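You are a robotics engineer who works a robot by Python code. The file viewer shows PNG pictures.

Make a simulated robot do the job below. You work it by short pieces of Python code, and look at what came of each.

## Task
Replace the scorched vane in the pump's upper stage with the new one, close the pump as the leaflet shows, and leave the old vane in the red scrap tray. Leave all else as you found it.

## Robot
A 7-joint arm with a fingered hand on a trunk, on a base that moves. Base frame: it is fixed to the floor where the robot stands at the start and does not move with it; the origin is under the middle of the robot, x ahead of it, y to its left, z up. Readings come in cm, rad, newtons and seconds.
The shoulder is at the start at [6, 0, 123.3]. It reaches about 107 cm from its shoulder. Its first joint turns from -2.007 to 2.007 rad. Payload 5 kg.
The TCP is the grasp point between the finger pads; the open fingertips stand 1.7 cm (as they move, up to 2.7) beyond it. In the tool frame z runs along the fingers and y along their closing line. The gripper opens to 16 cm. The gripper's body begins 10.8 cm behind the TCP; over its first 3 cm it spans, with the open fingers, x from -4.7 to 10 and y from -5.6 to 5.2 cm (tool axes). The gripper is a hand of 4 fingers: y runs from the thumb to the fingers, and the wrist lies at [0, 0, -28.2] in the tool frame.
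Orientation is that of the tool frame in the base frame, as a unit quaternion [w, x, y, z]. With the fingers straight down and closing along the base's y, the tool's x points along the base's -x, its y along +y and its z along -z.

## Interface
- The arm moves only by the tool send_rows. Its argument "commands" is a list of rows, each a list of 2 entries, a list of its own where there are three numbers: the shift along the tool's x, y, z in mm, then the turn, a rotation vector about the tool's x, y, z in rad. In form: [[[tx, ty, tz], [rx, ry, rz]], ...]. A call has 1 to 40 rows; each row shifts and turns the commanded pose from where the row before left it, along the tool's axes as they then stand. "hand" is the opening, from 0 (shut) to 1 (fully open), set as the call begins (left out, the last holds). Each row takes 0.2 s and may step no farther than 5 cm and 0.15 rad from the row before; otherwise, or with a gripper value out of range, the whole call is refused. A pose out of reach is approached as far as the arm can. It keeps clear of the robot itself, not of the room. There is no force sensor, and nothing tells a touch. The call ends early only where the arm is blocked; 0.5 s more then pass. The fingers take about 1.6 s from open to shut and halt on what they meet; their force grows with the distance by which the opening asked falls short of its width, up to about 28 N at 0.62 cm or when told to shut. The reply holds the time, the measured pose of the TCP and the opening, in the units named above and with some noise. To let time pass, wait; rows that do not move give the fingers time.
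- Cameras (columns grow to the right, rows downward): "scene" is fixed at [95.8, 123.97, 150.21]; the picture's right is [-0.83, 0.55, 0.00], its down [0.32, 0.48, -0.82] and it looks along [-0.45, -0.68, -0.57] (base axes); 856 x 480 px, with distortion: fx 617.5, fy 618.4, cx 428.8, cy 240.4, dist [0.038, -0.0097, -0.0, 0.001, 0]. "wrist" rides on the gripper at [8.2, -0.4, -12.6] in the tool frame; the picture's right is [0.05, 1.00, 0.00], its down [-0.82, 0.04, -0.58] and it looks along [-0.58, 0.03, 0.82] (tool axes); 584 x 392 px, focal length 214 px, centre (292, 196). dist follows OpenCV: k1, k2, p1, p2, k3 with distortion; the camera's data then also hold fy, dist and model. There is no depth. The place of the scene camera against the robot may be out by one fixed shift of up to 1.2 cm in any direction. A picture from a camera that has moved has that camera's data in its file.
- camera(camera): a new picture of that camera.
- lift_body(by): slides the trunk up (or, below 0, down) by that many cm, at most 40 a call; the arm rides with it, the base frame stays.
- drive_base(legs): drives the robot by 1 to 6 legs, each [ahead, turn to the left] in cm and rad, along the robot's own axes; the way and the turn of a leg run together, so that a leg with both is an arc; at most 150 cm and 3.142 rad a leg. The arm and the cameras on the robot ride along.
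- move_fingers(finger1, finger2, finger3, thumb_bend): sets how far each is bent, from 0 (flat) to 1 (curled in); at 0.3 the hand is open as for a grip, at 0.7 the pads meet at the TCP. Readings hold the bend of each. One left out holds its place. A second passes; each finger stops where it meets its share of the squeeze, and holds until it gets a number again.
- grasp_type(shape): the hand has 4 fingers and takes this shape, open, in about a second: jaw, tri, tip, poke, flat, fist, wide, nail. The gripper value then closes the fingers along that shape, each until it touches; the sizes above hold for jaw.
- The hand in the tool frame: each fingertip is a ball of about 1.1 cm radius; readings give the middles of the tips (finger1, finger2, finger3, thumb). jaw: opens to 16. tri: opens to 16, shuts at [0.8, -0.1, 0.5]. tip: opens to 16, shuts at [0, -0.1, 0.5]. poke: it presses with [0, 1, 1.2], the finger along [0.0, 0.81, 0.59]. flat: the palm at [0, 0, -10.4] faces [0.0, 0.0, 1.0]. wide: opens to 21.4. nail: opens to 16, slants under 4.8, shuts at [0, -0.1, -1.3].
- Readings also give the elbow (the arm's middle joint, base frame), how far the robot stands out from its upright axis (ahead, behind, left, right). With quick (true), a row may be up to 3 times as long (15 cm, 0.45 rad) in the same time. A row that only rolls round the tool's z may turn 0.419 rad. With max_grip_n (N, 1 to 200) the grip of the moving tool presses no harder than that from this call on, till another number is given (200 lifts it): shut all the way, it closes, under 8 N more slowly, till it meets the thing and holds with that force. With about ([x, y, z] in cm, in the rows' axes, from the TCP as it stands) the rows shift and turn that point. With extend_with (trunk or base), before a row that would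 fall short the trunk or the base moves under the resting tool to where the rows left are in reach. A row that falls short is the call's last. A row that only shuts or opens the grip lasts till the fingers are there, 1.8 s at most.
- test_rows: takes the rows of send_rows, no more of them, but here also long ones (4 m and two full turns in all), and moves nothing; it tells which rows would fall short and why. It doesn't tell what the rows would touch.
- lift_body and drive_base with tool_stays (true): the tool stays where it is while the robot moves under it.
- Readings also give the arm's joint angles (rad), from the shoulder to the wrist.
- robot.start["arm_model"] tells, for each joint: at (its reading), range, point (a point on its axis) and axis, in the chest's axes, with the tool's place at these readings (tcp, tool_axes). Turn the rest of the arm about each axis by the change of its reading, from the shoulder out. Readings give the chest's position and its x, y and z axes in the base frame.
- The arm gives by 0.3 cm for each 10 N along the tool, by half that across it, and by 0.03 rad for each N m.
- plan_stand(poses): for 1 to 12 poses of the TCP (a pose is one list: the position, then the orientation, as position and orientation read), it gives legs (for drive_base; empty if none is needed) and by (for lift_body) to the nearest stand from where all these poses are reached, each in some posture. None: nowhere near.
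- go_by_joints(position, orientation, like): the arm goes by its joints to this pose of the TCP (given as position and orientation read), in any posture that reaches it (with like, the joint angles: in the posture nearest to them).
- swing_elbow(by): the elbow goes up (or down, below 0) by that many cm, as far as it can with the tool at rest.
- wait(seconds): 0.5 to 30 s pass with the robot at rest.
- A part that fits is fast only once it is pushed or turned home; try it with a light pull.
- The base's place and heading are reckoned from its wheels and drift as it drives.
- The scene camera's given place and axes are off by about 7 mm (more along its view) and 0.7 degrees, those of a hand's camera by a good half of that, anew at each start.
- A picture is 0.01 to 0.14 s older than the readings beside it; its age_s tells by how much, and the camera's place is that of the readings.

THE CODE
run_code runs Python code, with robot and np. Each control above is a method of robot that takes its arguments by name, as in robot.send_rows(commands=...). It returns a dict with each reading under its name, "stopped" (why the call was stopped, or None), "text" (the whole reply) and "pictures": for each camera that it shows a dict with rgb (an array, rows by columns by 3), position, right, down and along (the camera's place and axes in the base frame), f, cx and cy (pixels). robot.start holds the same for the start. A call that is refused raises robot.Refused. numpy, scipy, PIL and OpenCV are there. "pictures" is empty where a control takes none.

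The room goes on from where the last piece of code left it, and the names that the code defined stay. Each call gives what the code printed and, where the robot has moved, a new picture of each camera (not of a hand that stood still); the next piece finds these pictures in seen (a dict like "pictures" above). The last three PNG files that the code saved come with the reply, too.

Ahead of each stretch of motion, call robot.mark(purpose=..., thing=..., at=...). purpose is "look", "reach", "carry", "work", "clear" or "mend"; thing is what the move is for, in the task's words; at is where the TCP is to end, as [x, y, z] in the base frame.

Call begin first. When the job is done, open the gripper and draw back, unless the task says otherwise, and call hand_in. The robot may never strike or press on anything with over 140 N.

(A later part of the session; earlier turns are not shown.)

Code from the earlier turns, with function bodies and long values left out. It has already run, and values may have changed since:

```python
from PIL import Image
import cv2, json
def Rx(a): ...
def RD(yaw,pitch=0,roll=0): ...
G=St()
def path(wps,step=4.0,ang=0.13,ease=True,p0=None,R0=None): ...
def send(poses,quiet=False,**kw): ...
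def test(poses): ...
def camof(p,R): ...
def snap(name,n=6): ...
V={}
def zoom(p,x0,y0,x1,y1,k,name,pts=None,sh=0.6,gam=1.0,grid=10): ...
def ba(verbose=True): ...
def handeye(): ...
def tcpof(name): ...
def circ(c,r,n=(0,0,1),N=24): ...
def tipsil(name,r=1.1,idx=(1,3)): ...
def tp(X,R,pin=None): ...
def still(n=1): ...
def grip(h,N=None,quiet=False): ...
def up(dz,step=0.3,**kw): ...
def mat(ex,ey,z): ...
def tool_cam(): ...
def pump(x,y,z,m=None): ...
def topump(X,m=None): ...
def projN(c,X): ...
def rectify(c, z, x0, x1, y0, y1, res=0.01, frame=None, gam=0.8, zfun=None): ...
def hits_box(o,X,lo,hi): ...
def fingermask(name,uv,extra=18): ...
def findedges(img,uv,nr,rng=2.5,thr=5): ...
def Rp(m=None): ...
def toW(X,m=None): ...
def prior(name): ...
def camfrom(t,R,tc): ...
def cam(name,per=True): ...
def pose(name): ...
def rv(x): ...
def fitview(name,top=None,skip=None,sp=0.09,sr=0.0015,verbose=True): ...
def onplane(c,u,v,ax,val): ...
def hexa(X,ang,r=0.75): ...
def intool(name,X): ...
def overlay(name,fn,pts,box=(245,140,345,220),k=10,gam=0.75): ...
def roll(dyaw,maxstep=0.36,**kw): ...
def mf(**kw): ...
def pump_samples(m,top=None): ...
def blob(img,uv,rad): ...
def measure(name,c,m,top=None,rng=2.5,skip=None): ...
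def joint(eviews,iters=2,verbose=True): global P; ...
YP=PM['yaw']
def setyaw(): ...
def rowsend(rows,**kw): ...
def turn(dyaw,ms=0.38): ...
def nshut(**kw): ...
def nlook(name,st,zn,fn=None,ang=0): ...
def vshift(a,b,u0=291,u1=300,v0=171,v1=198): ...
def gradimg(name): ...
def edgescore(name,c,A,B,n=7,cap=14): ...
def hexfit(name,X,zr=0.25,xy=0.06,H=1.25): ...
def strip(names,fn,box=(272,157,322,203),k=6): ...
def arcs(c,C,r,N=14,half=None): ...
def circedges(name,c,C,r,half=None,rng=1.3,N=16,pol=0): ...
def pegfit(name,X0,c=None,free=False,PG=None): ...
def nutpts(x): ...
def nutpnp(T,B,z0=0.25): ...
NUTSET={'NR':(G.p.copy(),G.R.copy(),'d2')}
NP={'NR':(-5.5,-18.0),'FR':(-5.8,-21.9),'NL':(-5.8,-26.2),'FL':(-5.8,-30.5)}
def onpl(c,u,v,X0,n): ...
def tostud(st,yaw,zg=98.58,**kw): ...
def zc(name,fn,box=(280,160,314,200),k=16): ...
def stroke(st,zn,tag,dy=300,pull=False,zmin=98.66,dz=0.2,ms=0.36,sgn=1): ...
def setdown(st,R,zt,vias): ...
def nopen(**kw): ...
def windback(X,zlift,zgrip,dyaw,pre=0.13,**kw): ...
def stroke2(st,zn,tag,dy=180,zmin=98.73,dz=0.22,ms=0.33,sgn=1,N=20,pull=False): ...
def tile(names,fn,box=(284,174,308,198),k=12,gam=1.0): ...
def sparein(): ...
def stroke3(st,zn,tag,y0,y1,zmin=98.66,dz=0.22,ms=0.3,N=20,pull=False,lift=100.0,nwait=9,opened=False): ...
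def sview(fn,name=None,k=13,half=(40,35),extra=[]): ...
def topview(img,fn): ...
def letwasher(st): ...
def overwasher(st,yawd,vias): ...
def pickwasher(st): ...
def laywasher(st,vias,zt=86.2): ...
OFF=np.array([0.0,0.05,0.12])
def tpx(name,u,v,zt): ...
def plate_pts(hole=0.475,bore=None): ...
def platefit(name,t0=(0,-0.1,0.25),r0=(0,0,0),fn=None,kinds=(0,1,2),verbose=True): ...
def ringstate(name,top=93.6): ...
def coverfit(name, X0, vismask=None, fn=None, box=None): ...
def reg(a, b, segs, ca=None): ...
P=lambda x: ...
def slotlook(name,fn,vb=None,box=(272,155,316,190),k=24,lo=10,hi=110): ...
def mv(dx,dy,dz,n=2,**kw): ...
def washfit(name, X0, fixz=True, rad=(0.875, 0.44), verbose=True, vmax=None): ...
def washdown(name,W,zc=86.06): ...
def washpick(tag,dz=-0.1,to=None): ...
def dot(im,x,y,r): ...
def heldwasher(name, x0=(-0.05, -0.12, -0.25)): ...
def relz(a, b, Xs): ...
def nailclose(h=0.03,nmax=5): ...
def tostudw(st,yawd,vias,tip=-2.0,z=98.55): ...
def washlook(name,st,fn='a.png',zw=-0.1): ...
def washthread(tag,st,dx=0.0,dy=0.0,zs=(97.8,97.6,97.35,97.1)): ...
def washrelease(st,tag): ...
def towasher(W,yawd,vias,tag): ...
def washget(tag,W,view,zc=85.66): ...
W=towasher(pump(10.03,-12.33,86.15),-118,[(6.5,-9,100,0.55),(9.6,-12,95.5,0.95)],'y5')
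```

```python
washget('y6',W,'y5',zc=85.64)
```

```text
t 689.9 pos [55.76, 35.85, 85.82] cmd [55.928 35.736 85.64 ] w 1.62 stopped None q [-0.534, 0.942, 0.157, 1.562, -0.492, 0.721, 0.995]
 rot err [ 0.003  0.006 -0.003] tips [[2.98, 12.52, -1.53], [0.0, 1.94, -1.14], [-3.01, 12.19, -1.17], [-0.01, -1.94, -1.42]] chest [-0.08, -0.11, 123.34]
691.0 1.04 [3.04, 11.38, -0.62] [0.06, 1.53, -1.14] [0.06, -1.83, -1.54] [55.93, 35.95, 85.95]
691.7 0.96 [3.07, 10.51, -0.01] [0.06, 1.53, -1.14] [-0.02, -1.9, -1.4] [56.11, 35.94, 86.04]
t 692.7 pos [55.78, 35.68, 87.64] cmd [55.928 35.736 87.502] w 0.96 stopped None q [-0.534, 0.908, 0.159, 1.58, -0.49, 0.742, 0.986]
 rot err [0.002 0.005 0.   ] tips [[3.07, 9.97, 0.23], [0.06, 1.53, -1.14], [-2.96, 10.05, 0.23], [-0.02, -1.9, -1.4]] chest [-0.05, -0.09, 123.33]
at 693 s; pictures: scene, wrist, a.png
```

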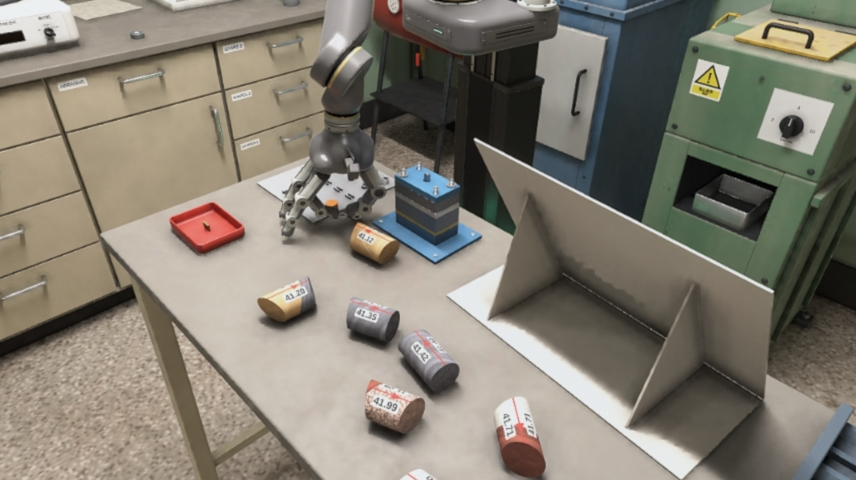

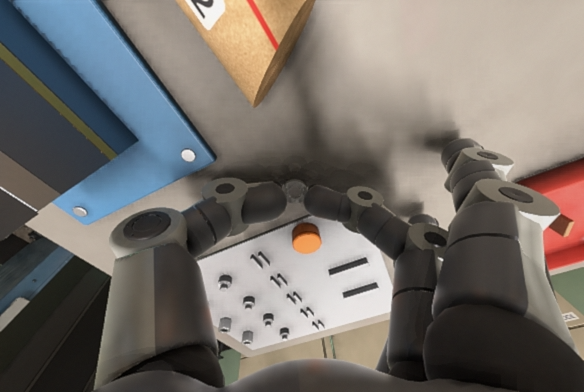

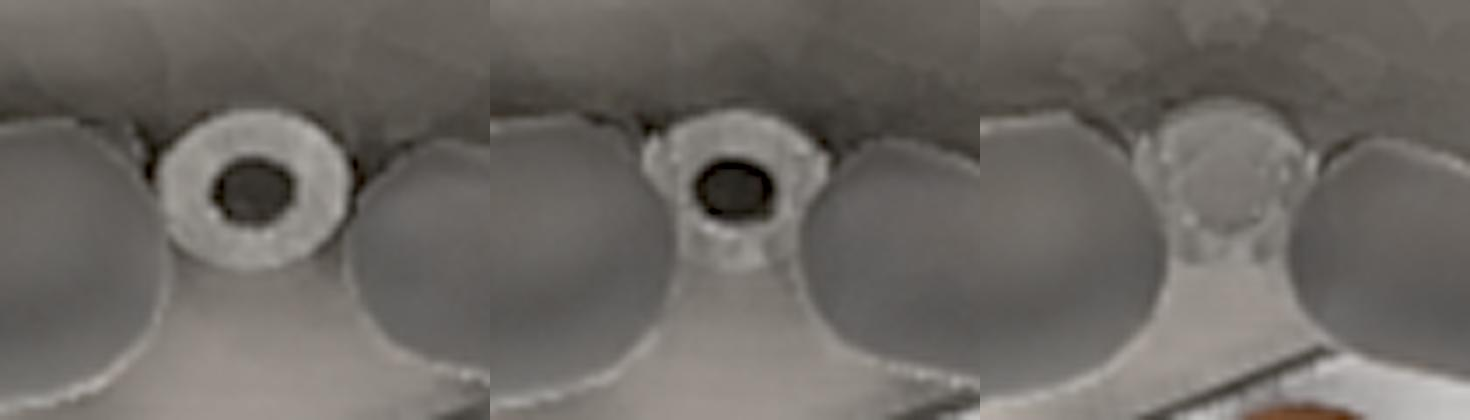

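```python
WH=np.array([-0.07,-0.17,-0.17])
tostudw('FL',-132,[(10.2,-12.2,93,0),(9.5,-9.5,99.3,0.2),(5,-1,101,0.7)],z=98.1)
e=washlook('y7','FL',zw=-0.17)
```

```text
t 695.6 pos [45.24, 50.7, 98.24] cmd [45.213 50.528 98.1  ] w 0.95 stopped None q [-0.817, 0.803, 0.166, 1.436, -0.48, 1.068, 1.321]
 rot err [0.002 0.002 0.003] tips [[3.03, 10.01, 0.22], [0.06, 1.53, -1.14], [-2.96, 10.05, 0.23], [-0.03, -1.83, -1.4]] chest [-0.04, -0.1, 123.31]
y7 n 124 med 0.11 tcp(pump) [ 2.11   4.023 98.282] -cmd [0.04  0.051 0.182] -prior [ 0.031 -0.039  0.032] sd [0.029 0.017 0.036]
washer in tool [ 0.066 -0.152 -0.17 ] pump [ 2.036  4.177 98.447] to go [-0.146 -0.102]
at 696 s; pictures: scene, wrist, a.png
```

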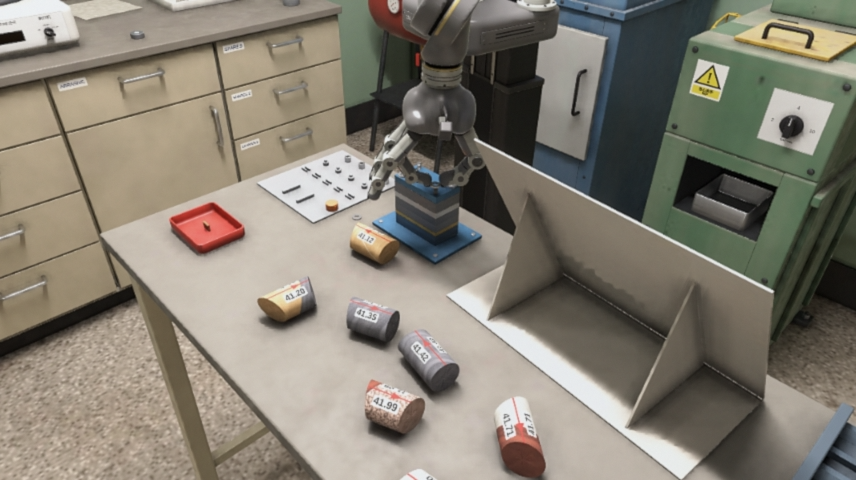

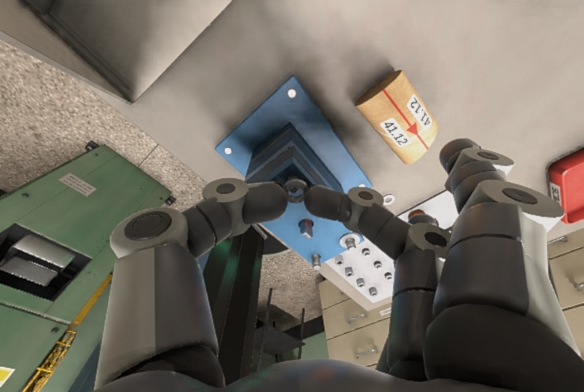

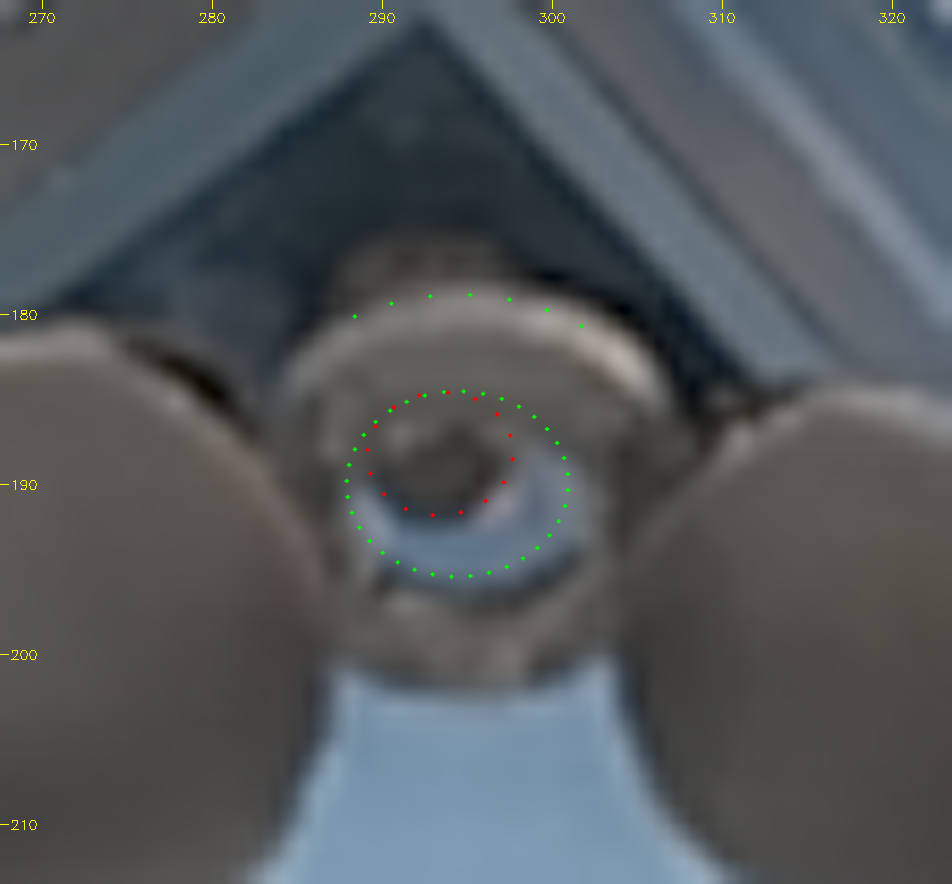

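```python
washthread('y8','FL',dx=-0.06,dy=-0.07,zs=(97.95,97.75,97.55,97.3,97.1))
```

```text
t 697.1 pos [45.12, 50.61, 97.21] cmd [45.122 50.514 97.1  ] w 0.95 stopped None q [-0.819, 0.815, 0.164, 1.447, -0.475, 1.04, 1.333]
 rot err [0.003 0.003 0.001] tips [[3.03, 10.01, 0.22], [0.06, 1.53, -1.14], [-2.96, 10.05, 0.23], [-0.03, -1.83, -1.4]] chest [-0.04, -0.08, 123.31]
at 697 s; pictures: scene, wrist, a.png
```

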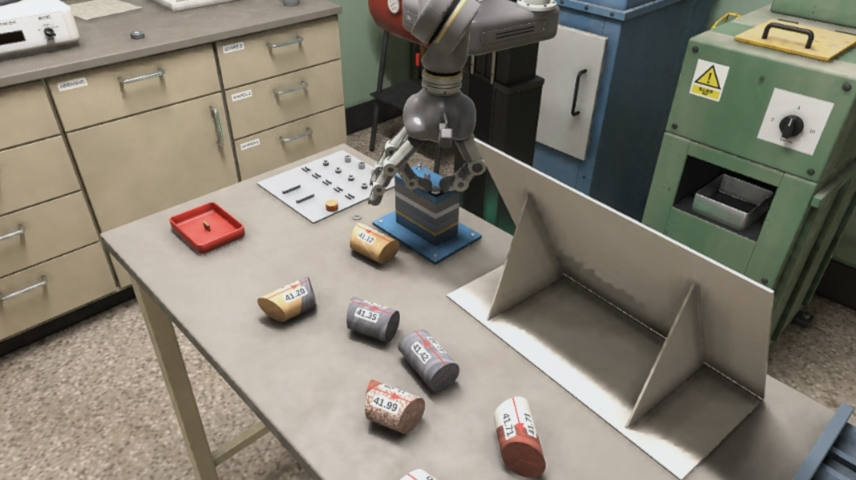

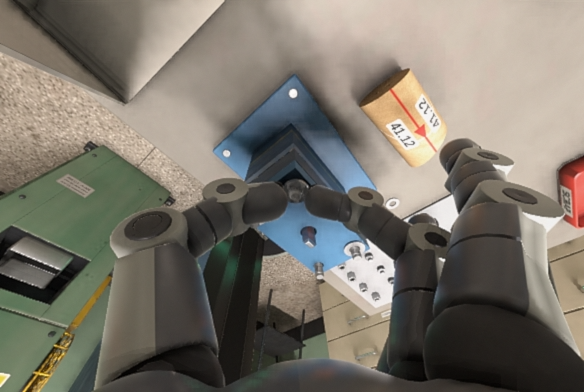

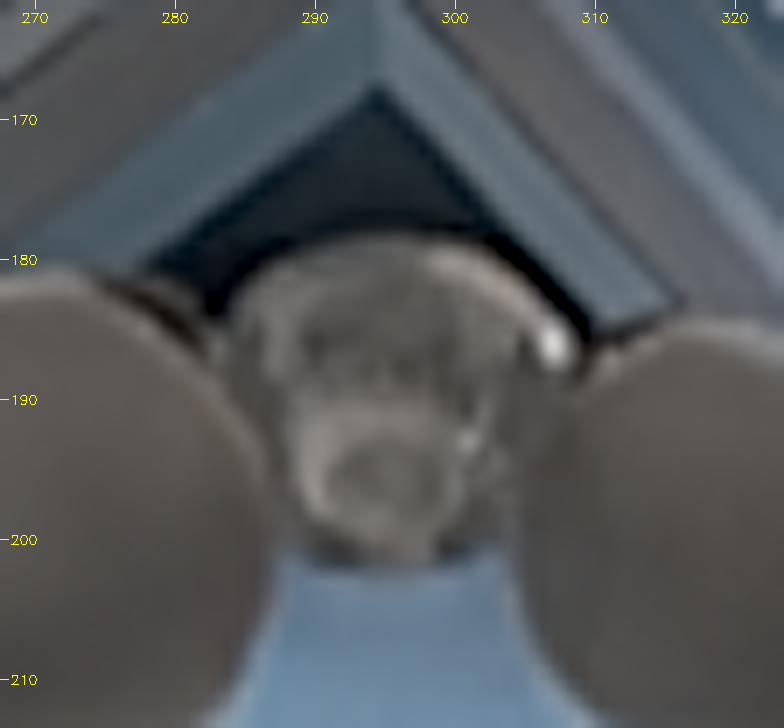

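```python
washrelease('FL','y9')
W=towasher(pump(6.6,-12.33,86.15),-100,[(4.5,-3,101,0.4),(6.8,-11,99.6,0.95),(6.8,-12.4,95,1.0)],'z0')
```

```text
t 701.3 pos [52.49, 35.25, 86.59] cmd [52.618 35.166 86.6  ] w 1.58 stopped None q [-0.511, 0.876, 0.206, 1.695, -0.543, 0.644, 0.789]
 rot err [ 0.003  0.004 -0.001] tips [[2.94, 12.49, -1.4], [-0.04, 1.91, -1.09], [-3.0, 12.23, -1.28], [0.05, -2.08, -1.42]] chest [-0.04, -0.08, 123.36]
z0 washer [  6.504 -12.439  86.15 ] n 56 med 0.29
[-0.074 -0.167  0.422]
at 701 s; pictures: scene, wrist, b.png, a.png
```

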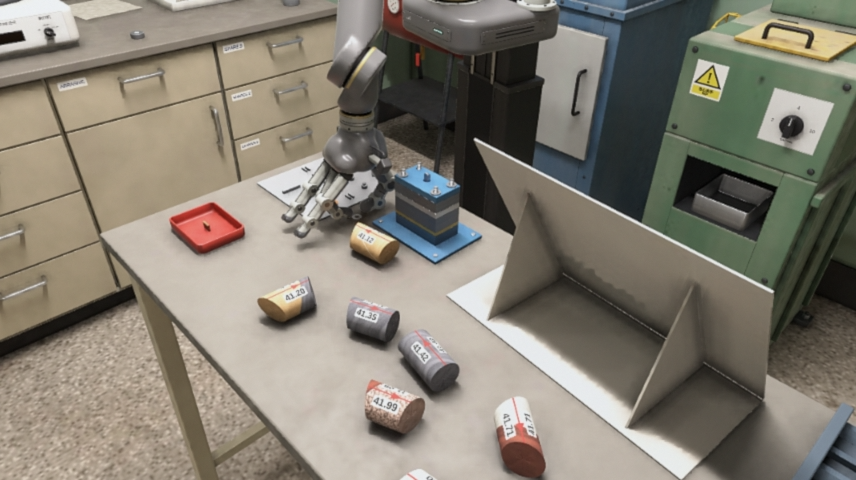

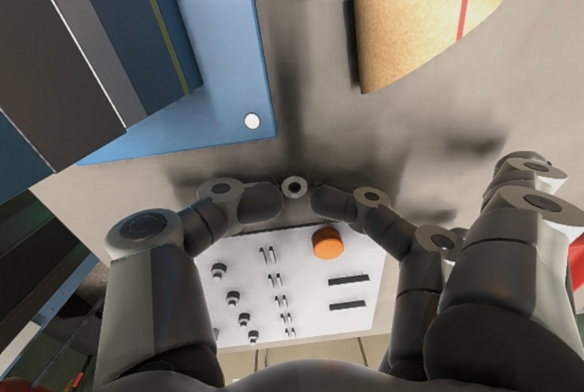

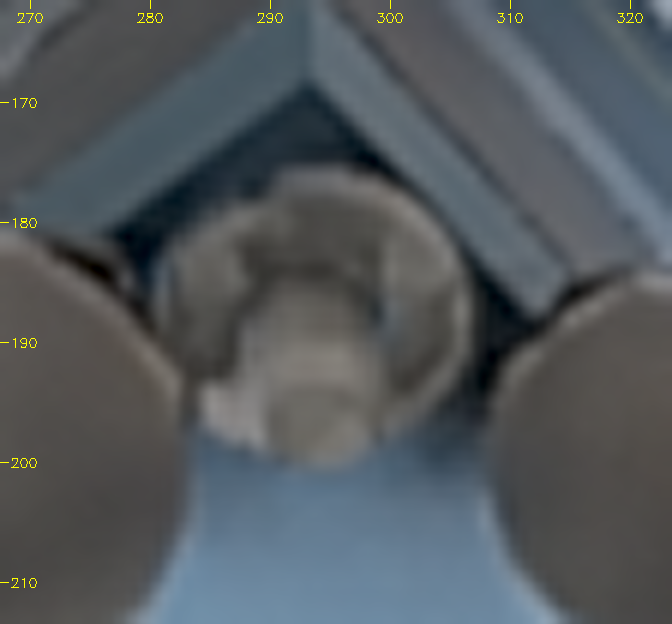

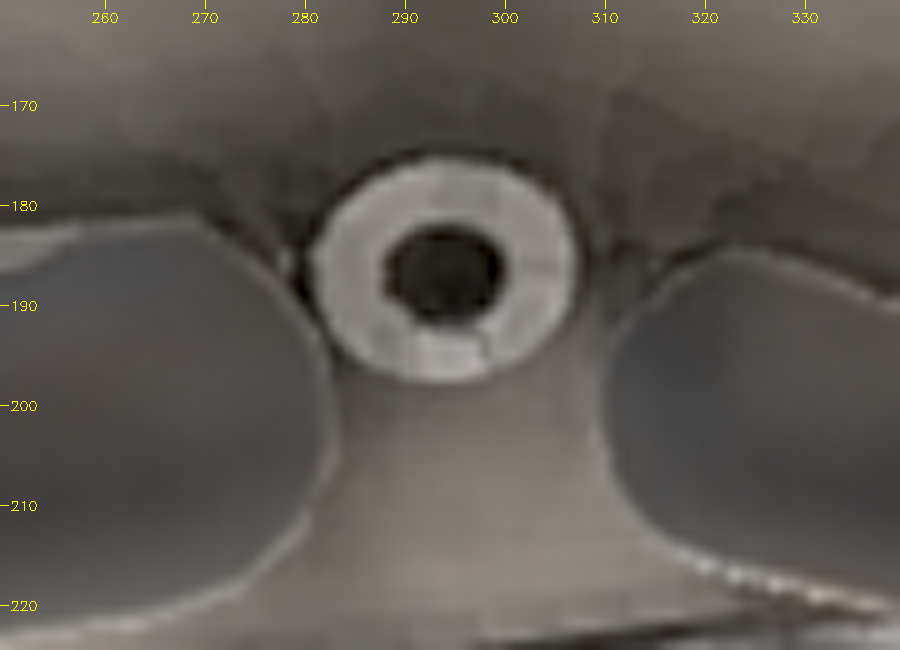

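```python
import inspect
print(W, topump(G.p))
```

```text
[52.462 35.141 86.15 ] [  6.661 -12.442  86.6  ]
at 701 s; pictures: none, as the robot has not moved
```

```python
print(intool('z0',W), topump(W))
washget('z1',W,'z0',zc=85.68)
print(G.last['gripper_width'],G.last['position'])
```

```text
[-0.074 -0.167  0.422] [  6.504 -12.439  86.15 ]
t 702.3 pos [52.57, 35.19, 85.91] cmd [52.53  35.132 85.68 ] w 1.67 stopped None q [-0.513, 0.89, 0.201, 1.696, -0.541, 0.628, 0.796]
 rot err [ 0.005  0.006 -0.002] tips [[2.94, 12.49, -1.4], [-0.04, 1.91, -1.09], [-3.0, 12.23, -1.28], [0.06, -2.09, -1.49]] chest [-0.08, -0.11, 123.37]
703.4 0.99 [2.98, 11.44, -0.59] [0.06, 1.51, -1.16] [-0.03, -1.88, -1.51] [52.59, 35.21, 85.92]
704.0 0.89 [3.0, 10.48, -0.15] [-0.06, 1.38, -1.21] [-0.02, -1.84, -1.42] [52.59, 35.23, 85.95]
t 705.1 pos [52.46, 35.25, 87.51] cmd [52.53  35.132 87.542] w 0.88 stopped None q [-0.51, 0.855, 0.208, 1.707, -0.538, 0.653, 0.782]
 rot err [ 0.002  0.003 -0.004] tips [[3.02, 10.12, 0.21], [-0.06, 1.38, -1.21], [-2.98, 10.6, -0.08], [-0.02, -1.84, -1.42]] chest [-0.03, -0.08, 123.36]
0.88 [52.46, 35.25, 87.51]
at 705 s; pictures: scene, wrist, a.png
```

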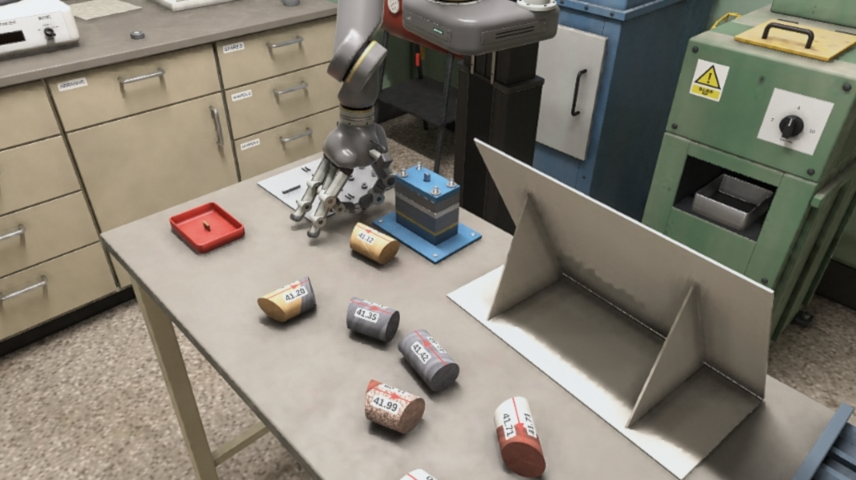

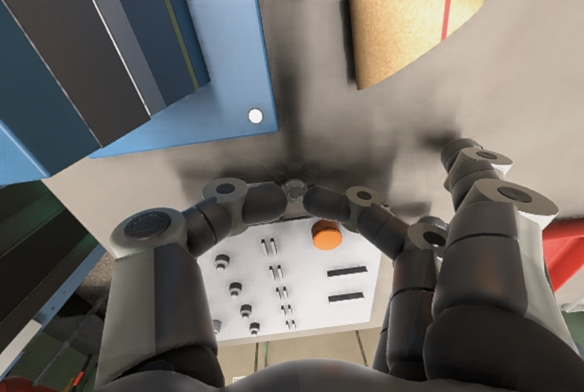

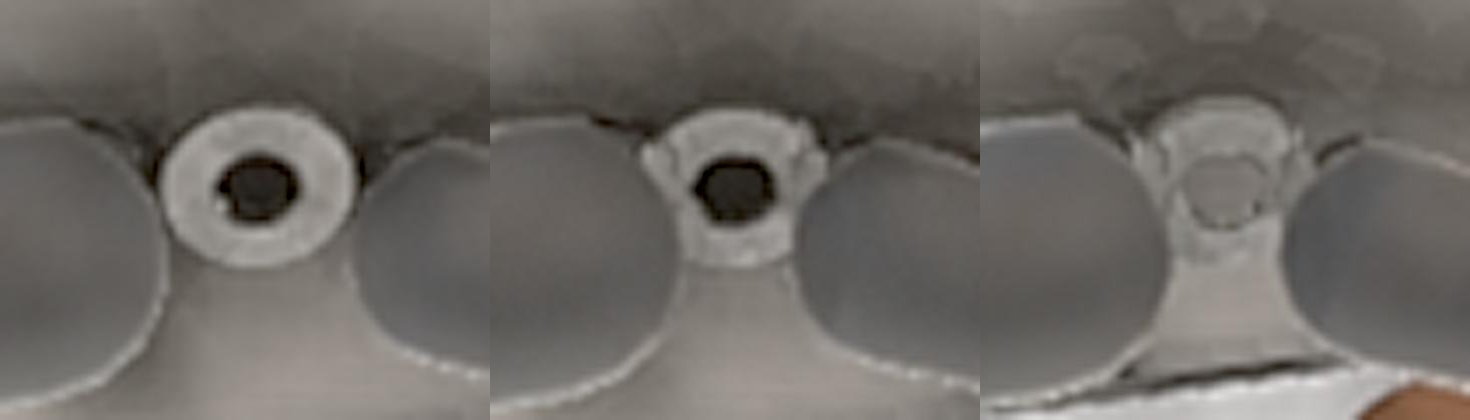

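```python
WH=np.array([-0.06,-0.14,-0.17])
tostudw('NR',-132,[(6.9,-12.6,92,0.0),(6.6,-12.4,98.5,0.15),(3.0,-8.6,101.2,0.6)],z=98.1)
e=washlook('z2','NR',zw=-0.17)
```

```text
t 707.8 pos [42.87, 42.07, 98.26] cmd [42.89  41.839 98.1  ] w 0.88 stopped None q [-0.724, 0.634, 0.182, 1.763, -0.433, 0.88, 1.339]
 rot err [ 0.003  0.003 -0.004] tips [[3.02, 10.12, 0.21], [-0.06, 1.38, -1.21], [-2.98, 10.6, -0.08], [-0.02, -1.84, -1.42]] chest [-0.05, -0.09, 123.32]
z2 n 100 med 0.22 tcp(pump) [-1.661 -3.944 98.175] -cmd [0.045 0.235 0.075] -prior [-0.017  0.087 -0.084] sd [0.016 0.017 0.028]
washer in tool [-0.048 -0.138 -0.17 ] pump [-1.8   -3.883 98.34 ] to go [-0.09  -0.202]
at 708 s; pictures: scene, wrist, a.png
```

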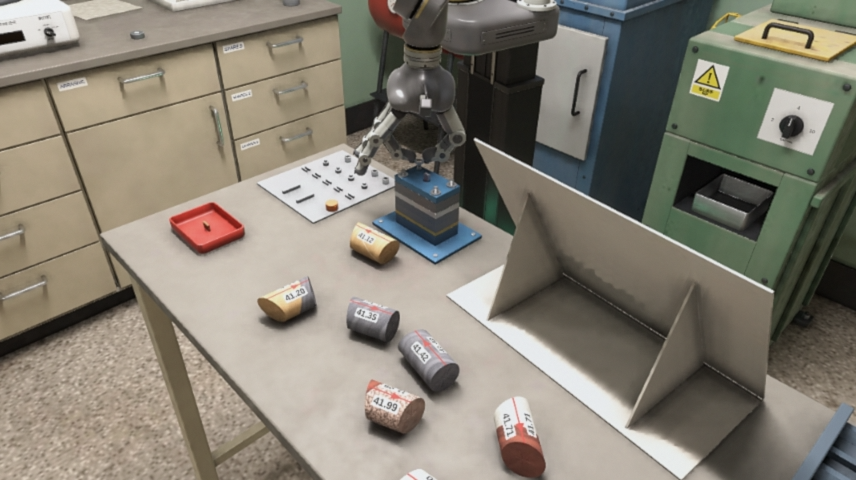

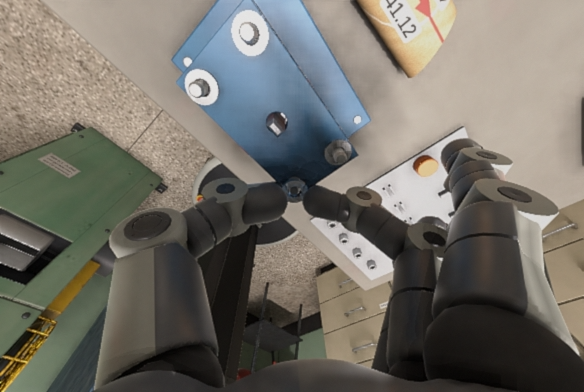

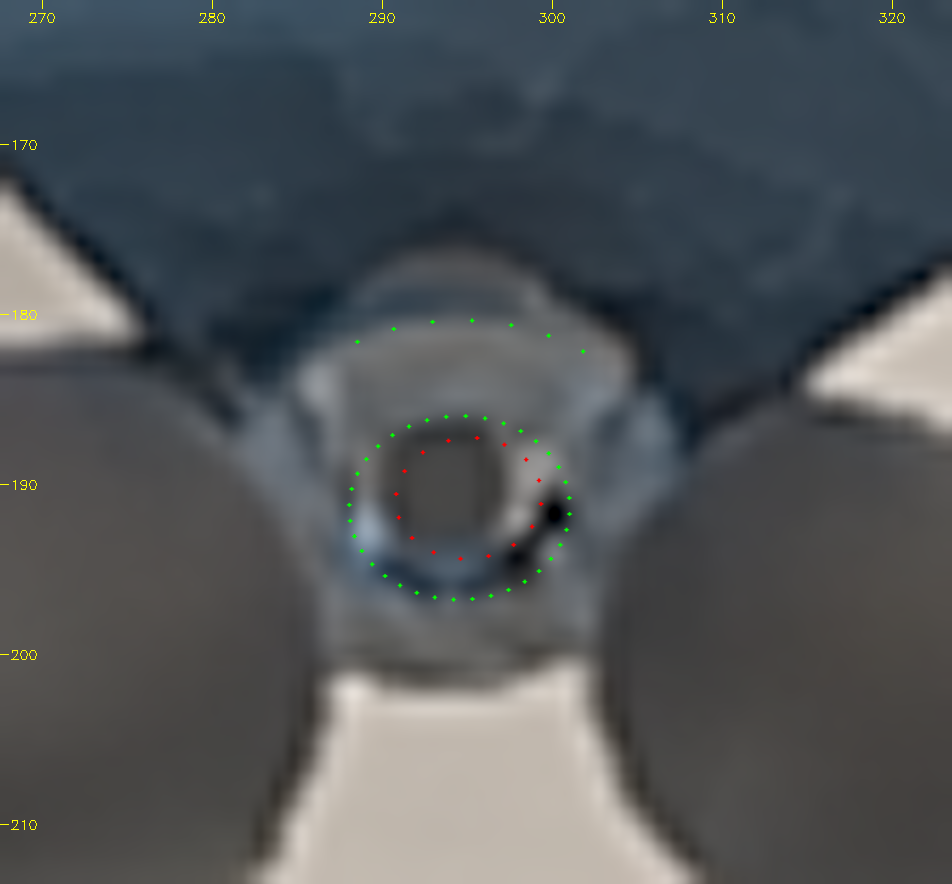

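```python
washthread('z3','NR',-0.14,-0.03)
fitview('z3',top=96.8)
```

```text
t 709.0 pos [42.85, 41.8, 97.2] cmd [42.791 41.736 97.1  ] w 0.88 stopped None q [-0.726, 0.648, 0.178, 1.772, -0.431, 0.855, 1.353]
 rot err [ 0.003  0.003 -0.004] tips [[3.02, 10.12, 0.21], [-0.06, 1.38, -1.21], [-2.98, 10.6, -0.08], [-0.02, -1.84, -1.42]] chest [-0.05, -0.1, 123.32]
z3 n 62 med 0.08 tcp(pump) [-1.788 -4.11  97.226] -cmd [0.049 0.153 0.126] -prior [-0.074  0.073 -0.014] sd [0.016 0.014 0.025]
at 709 s; pictures: scene, wrist, a.png
```

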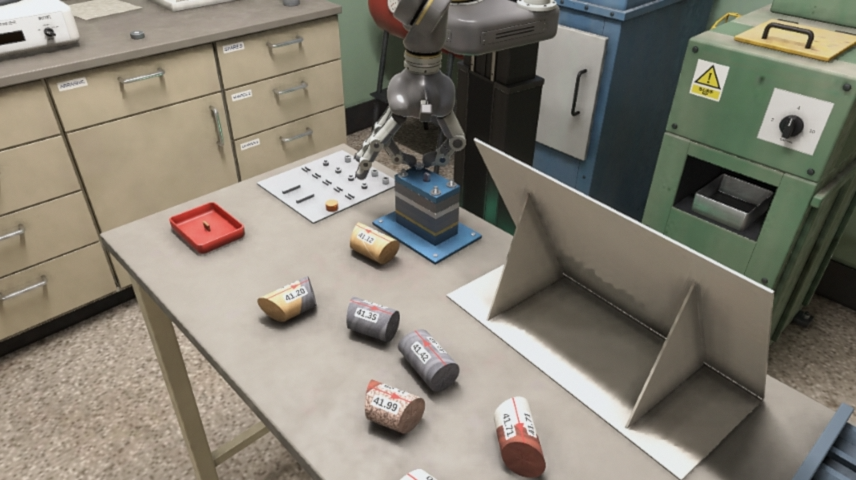

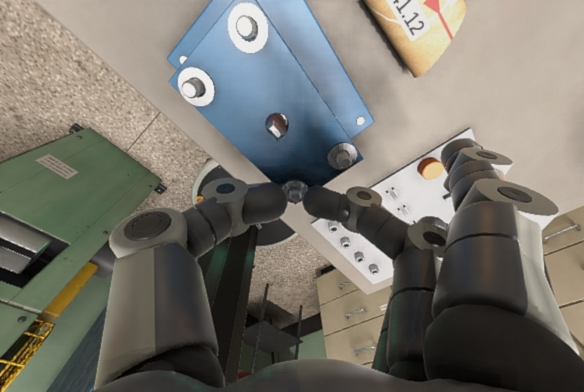

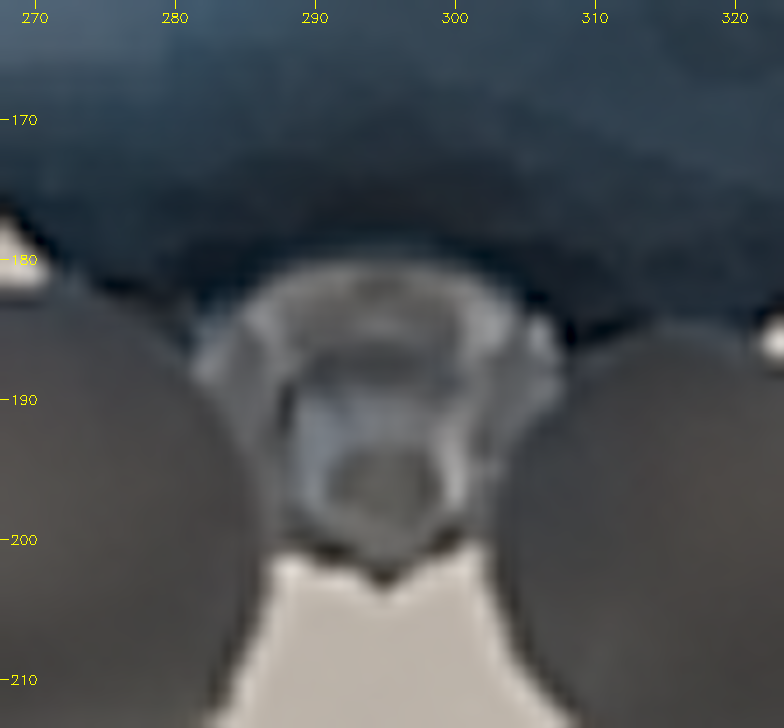

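```python
washrelease('NR','z4')
print(NP); print({k:(topump(v[0]) if isinstance(v,(tuple,list)) else v) for k,v in NUTSET.items()})
```

```text
{'NR': (-5.5, -18.0), 'FR': (-5.8, -21.9), 'NL': (-5.8, -26.2), 'FL': (-5.8, -30.5)}
{'NR': array([ -5.509, -18.049,  88.31 ]), 'FR': array([ -5.809, -21.949,  88.41 ]), 'NL': array([ -5.809, -26.249,  88.41 ]), 'FL': array([ -5.809, -30.549,  88.31 ])}
at 710 s; pictures: scene, wrist, b.png
```

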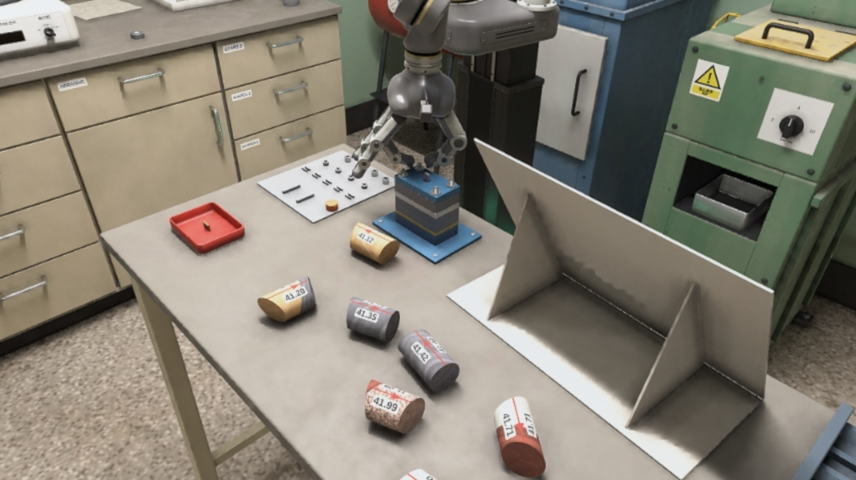

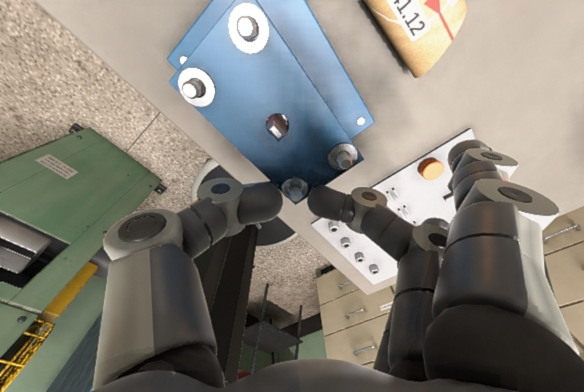

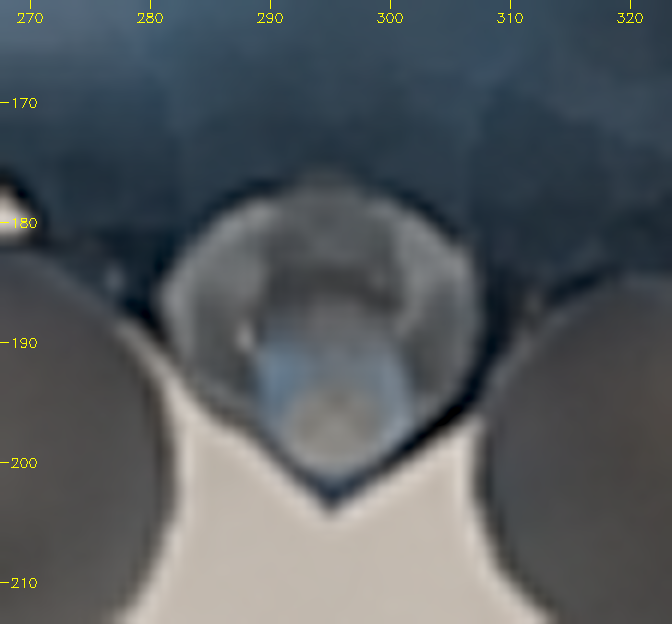

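```python
import os,glob
print(os.getcwd(),sorted(glob.glob('*.png')))
print(list(V.keys()))
print(OFF)
for k,v in NUTSET.items(): print(k,np.degrees(np.arctan2(-v[1][0,1],v[1][1,1])-YP),v[1][:,2])
print([(j['range']) for j in robot.start['arm_model']['joints']] if 'joints' in robot.start['arm_model'] else robot.start['arm_model'])
```

```text
/workdir/runs/start0 ['a.png', 'b.png', 'c.png']
['L', 'in1', 'W0', 'cap1', 'cap2', 'cap3', 'cap4', 'capm', 'capd', 'capd2', 'n1a', 'n1b', 'n1c', 'n1d', 'n1e', 'n1f', 'n1g', 'n1h', 'n1i', 'n1j', 'n1k', 'n1l', 'n1m', 'n1n', 'n1o', 'q1', 'q2', 'q3', 'r1a', 'r1b', 'r1c', 'r2a', 'r2b', 'r2c', 'r3a', 'r3b', 'r3c', 'r4a', 'r4b', 'r4c', 'n1up', 'd1', 'd2', 'f0a', 'f0b', 'f1a', 'f2a', 'f3a', 'f4a', 'f5a', 'f5b', 'f6a', 'f7a', 'f7b', 'f7c', 'f8a', 'f8b', 'f8c', 'fup', 'd3', 'g0a', 'g0b', 'g0c', 'g1a', 'g1b', 'g1c', 'g1d', 'g1e', 'g1f', 'g2a', 'g2b', 'g2c', 'g2d', 'g2e', 'g2f', 'g3a', 'g3b', 'g4a', 'g4b', 'g5a', 'g5b', 'g6a', 'g6b', 'g7a', 'g7b', 'g8a', 'g8b', 'g9a', 'g9b', 'g10a', 'g10b', 'g11a', 'g11b', 'g11c', 'g11d', 'dNL', 'h0a', 'h0b', 'h0c', 'h0d', 'h1a', 'h1b', 'h2a', 'h2b', 'h3a', 'h3b', 'h4a', 'h4b', 'h5a', 'h5b', 'h6a', 'h6b', 'h7a', 'h7b', 'h70', 'h71', 'h72', 'h73', 'h74', 'h8a', 'h8b', 'h9a', 'h9b', 'h10a', 'h10b', 'h11a', 'h11b', 'h12a', 'h12b', 'h13a', 'h13b', 'h13c', 'dFL', 'w1a', 'w1b', 'w1c', 'w1d', 'w1e', 'w1f', 'wlNR', 'woNR', 'waFR', 'wbFR', 'wcFR', 'wdFR', 'wlFR', 'woFR', 'waNL', 'wbNL', 'wcNL', 'wdNL', 'wlNL', 'woNL', 'waFL', 'wbFL', 'wcFL', 'wdFL', 'wlFL', 'woFL', 'c0', 'c1', 'c2', 'o1', 'c3', 'c4', 'c5', 'c6', 'o2', 'r0', 'r1', 'r2', 'r3', 'r4', 'r5', 't0', 't1', 't2', 't3', 't4', 't5', 't6', 't7', 't8', 'v0', 'v1', 'v2', 'v3', 'v4', 'v5', 't9', 'ta', 'tb', 'tc', 'td', 'te', 'tf', 'tg', 'r6', 'r7', 'r8', 'r9', 'ra',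 'rb', 'o3', 'u0', 'u1', 'u2', 'u3', 'u4', 'u5', 'u6', 'u7', 'u8', 'u9', 'o4', 'c7', 'c8', 'c9', 'ca', 'cb', 'x0', 'x1', 'x2', 'x3a', 'x3b', 'x4', 'x5', 'x6', 'x7', 'x8', 'x9', 'xa', 'xb', 'xc', 'xd', 'xe', 'xf', 'xg', 'xh', 'xi', 'y0', 'y1a', 'y1b', 'y1c', 'y2', 'y3', 'y4', 'y5', 'y6a', 'y6b', 'y6c', 'y7', 'y8', 'y9', 'z0', 'z1a', 'z1b', 'z1c', 'z2', 'z3', 'z4']
[0.   0.05 0.12]
NR 60.153251225790086 [ 0.074 -0.027 -0.997]
FR 60.00000000000002 [ 0.074 -0.027 -0.997]
NL -59.99999999999999 [-0.04  -0.034 -0.999]
FL 45.0 [ 0.029 -0.02  -0.999]
{'at': [-0.53041, 0.27297, -0.61226, 1.95023, -0.12182, 1.14284, -2.05303], 'range': [[-1.95477, 1.95477], [-0.31416, 2.70526], [-2.56563, 2.56563], [0.03491, 2.56563], [-2.86234, 2.86234], [-2.86234, 2.86234], [-3.00197, 3.00197]], 'point': [[5.99, -0.01, -9.99], [5.99, -0.01, 0.01], [8.69, 1.57, 11.18], [18.83, 4.88, 36.39], [31.36, 3.47, 32.54], [53.15, -0.29, 17.53], [53.15, -0.29, 10.53]], 'axis': [[0.0, 0.0001, -1.0], [-0.5059, 0.8626, 0.0], [0.2325, 0.1363, 0.963], [0.0635, 0.9859, -0.1548], [0.8153, -0.1407, -0.5616], [0.4018, 0.7675, -0.4995], [-0.0001, 0.001, -1.0]], 'slides': [False, False, False, False, False, False, False], 'tcp': [53.15, -0.27, -10.65], 'tool_axes': [[-1.0, 0.0004, 0.0001], [0.0004, 1.0, 0.001], [-0.0001, 0.001, -1.0]]}
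at 710 s; pictures: none, as the robot has not moved
```

```python
print({k:V[k]['rgb'].shape for k in ['L','in1','W0']})
zoom(V['L'],0,0,584,392,2,'a.png',grid=0,gam=1.0)
ims=[]
for n in ['u0','u1','c3','t9','o4','z0','z4','z1c']:
    if 'rgbf' not in V[n]: continue
    im=rectify(cam(n),87.62,-8,-3.5,-32.5,-16,res=0.02)
    cv2.putText(im,n,(3,14),0,0.5,(255,0,0),1)
    for k,v in NP.items():
        cv2.circle(im,(int((-16-v[1])/0.02),int((-3.5-v[0])/0.02)),2,(0,255,0),-1)
    ims.append(im)
Image.fromarray(np.hstack([np.vstack(ims[:4]),np.vstack(ims[4:8])])).save('b.png')
```

```text
{'L': (392, 584, 3), 'in1': (392, 584, 3), 'W0': (392, 584, 3)}
at 710 s; pictures: a.png, b.png
```

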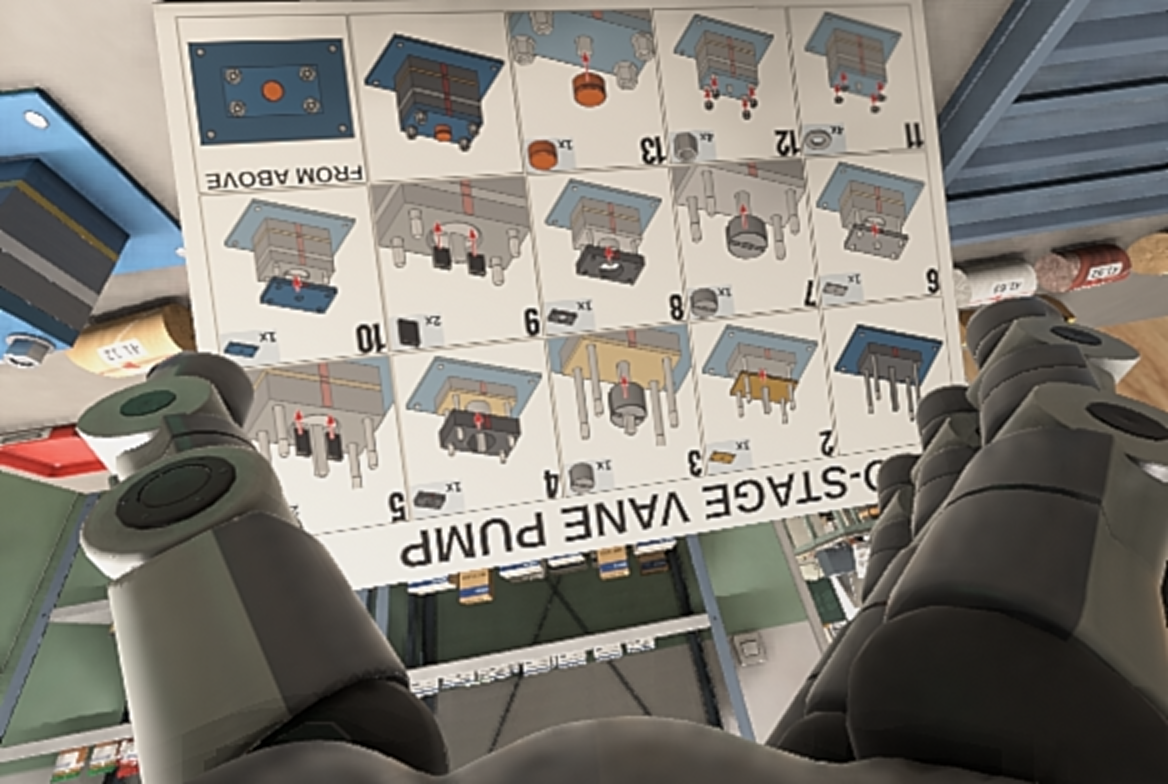

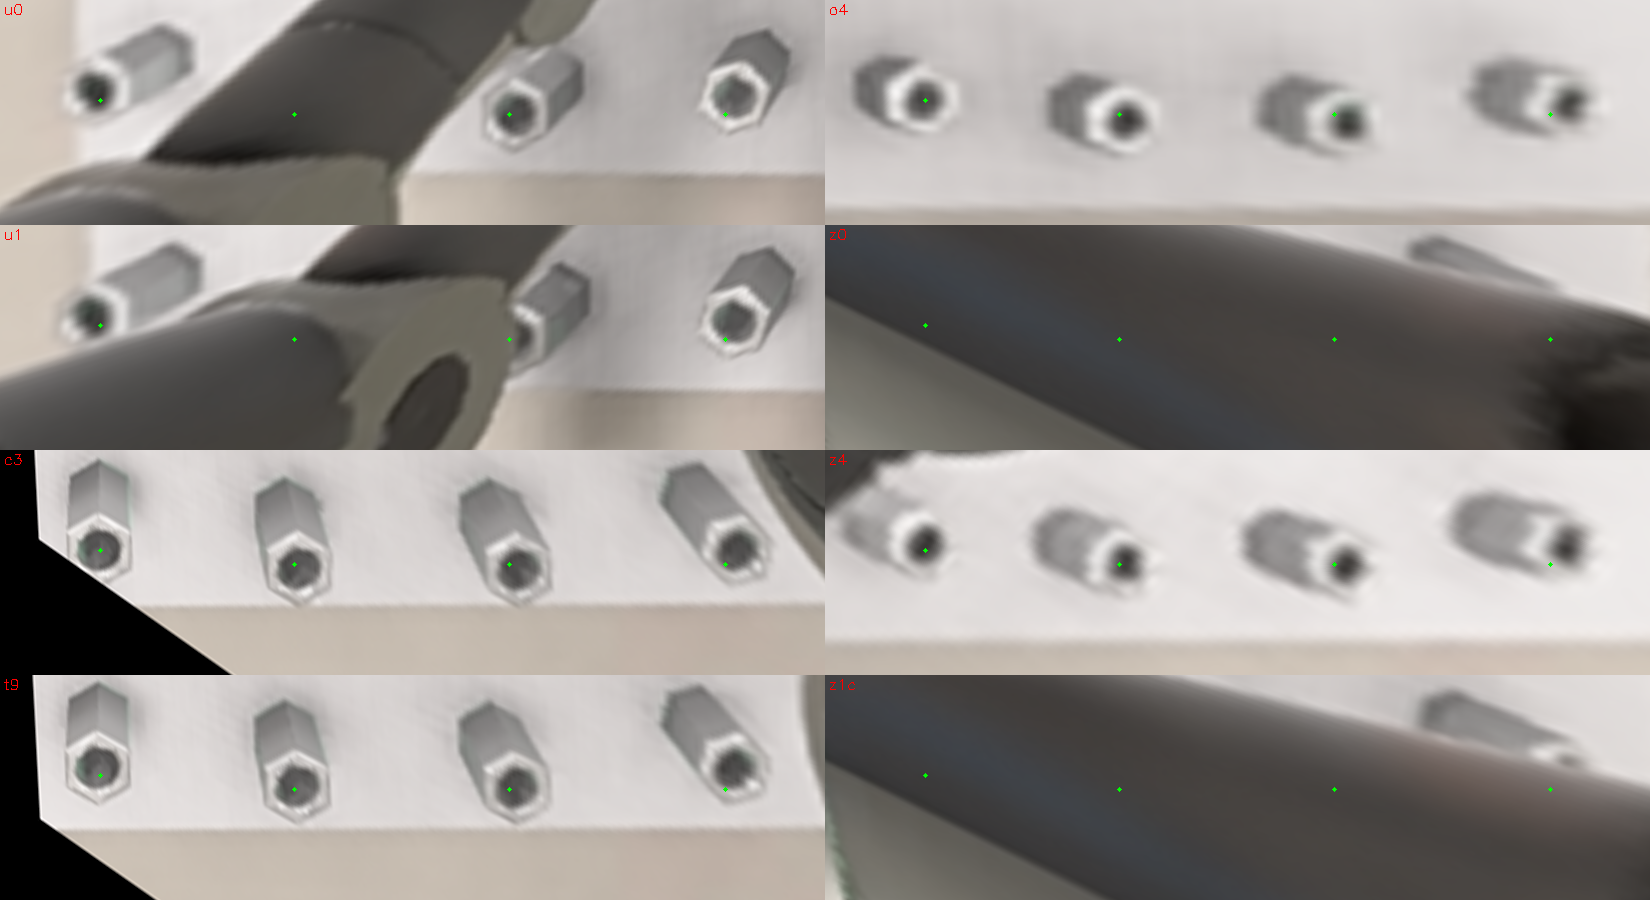

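```python
NM={'NR':(-5.42,-17.95,60),'FR':(-5.82,-21.95,60),'NL':(-5.83,-26.35,60),'FL':(-5.42,-30.68,45)}
robot.mark(purpose='clear',thing='washer on the near right stud',at=[float(x) for x in pump(-2.8,-8,102)])
p0=G.p.copy();pl=[(p0+[0,0,0.5],G.R),(p0+[0,0,1.5],G.R)]
pl+=path([(p0+[0,0,3.2],None),(pump(-2.8,-8,102),RD(YP+np.radians(-105)))],step=2.5,ang=0.14,p0=pl[-1][0])
send(pl);G.yaw=YP+np.radians(-105)
def tomat(st,vias,z=89.4,h=0.17,tip=0.0):
    x,y,yawd=NM[st];yt=YP+np.radians(yawd);R=RD(yt)@Rx(np.radians(tip));X=pump(x,y,0)-np.array([0,0.05,0]);y0=G.yaw
    wp=[(pump(*v[:3]),RD(y0+(yt-y0)*v[3])) for v in vias]+[(X+[0,0,92.5],R),(X+[0,0,z],R)]
    return wp,yt,X
wp,yt,X=tomat('NR',[(-3.6,-11.5,102,0.35),(-4.6,-15.5,101,0.72),(-5.3,-17.7,97,0.96)])
robot.mark(purpose='reach',thing='near right nut',at=[float(x) for x in X+[0,0,88.4]])
G.last=robot.grasp_type(shape='tip')
pl=path(wp,step=3.0,ang=0.145);print(len(pl));print(test(pl))
```

```text
t 711.9 pos [42.58, 37.75, 102.2] cmd [ 42.525  37.881 102.   ] w 1.65 stopped None q [-0.553, 0.518, 0.309, 1.857, -0.454, 0.93, 0.808]
 rot err [ 0.003 -0.    -0.005] tips [[3.03, 12.44, -1.44], [0.01, 1.88, -1.1], [-3.01, 12.38, -1.4], [0.02, -2.09, -1.42]] chest [-0.06, -0.1, 123.32]
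23
23 every row is in reach
fingertips at the last pose, as now bent (base frame): [[28.9, 29.0, 90.9], [33.3, 30.6, 88.8], [31.0, 34.6, 90.9], [49.9, 24.6, 88.9]]
None
at 713 s; pictures: scene, wrist
```

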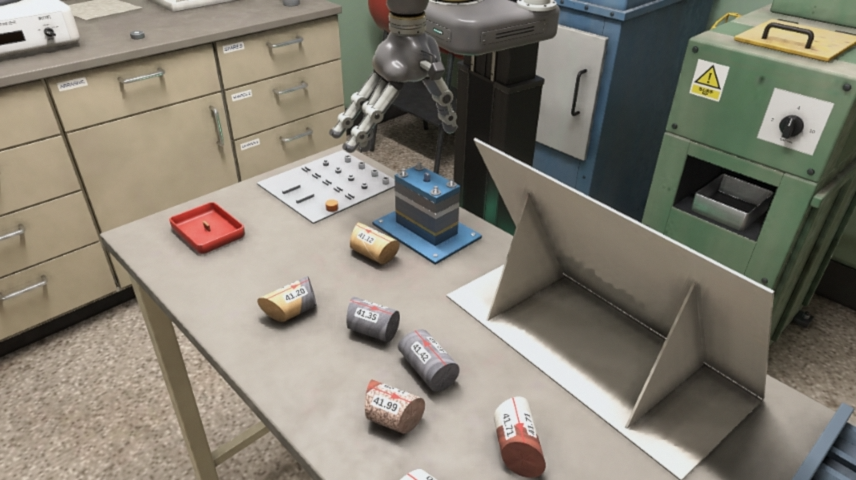

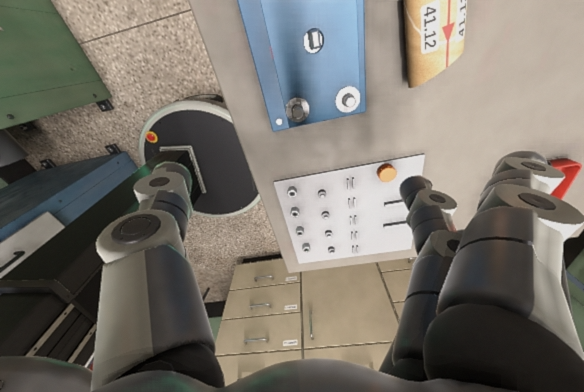

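```python
send(pl,hand=0.17,max_grip_n=18);G.yaw=yt
snap('m0',10)
X=pump(*NM['NR'][:2],87.62);print(intool('m0',X))
overlay('m0','a.png',hexa(X,0),box=(255,145,340,215),k=11,gam=0.9)
```

```text
t 717.9 pos [41.69, 27.57, 89.34] cmd [41.689 27.576 89.4  ] w 2.64 stopped None q [-0.063, 0.771, 0.684, 2.108, -1.08, 0.677, -1.564]
 rot err [-0.003 -0.002 -0.002] tips [[3.04, 12.5, -1.5], [0.0, 2.41, 0.64], [-3.08, 11.87, -0.94], [0.02, -2.55, 0.47]] chest [-0.04, -0.1, 123.36]
[-0.095 -0.038  1.773]
at 718 s; pictures: scene, wrist, a.png
```

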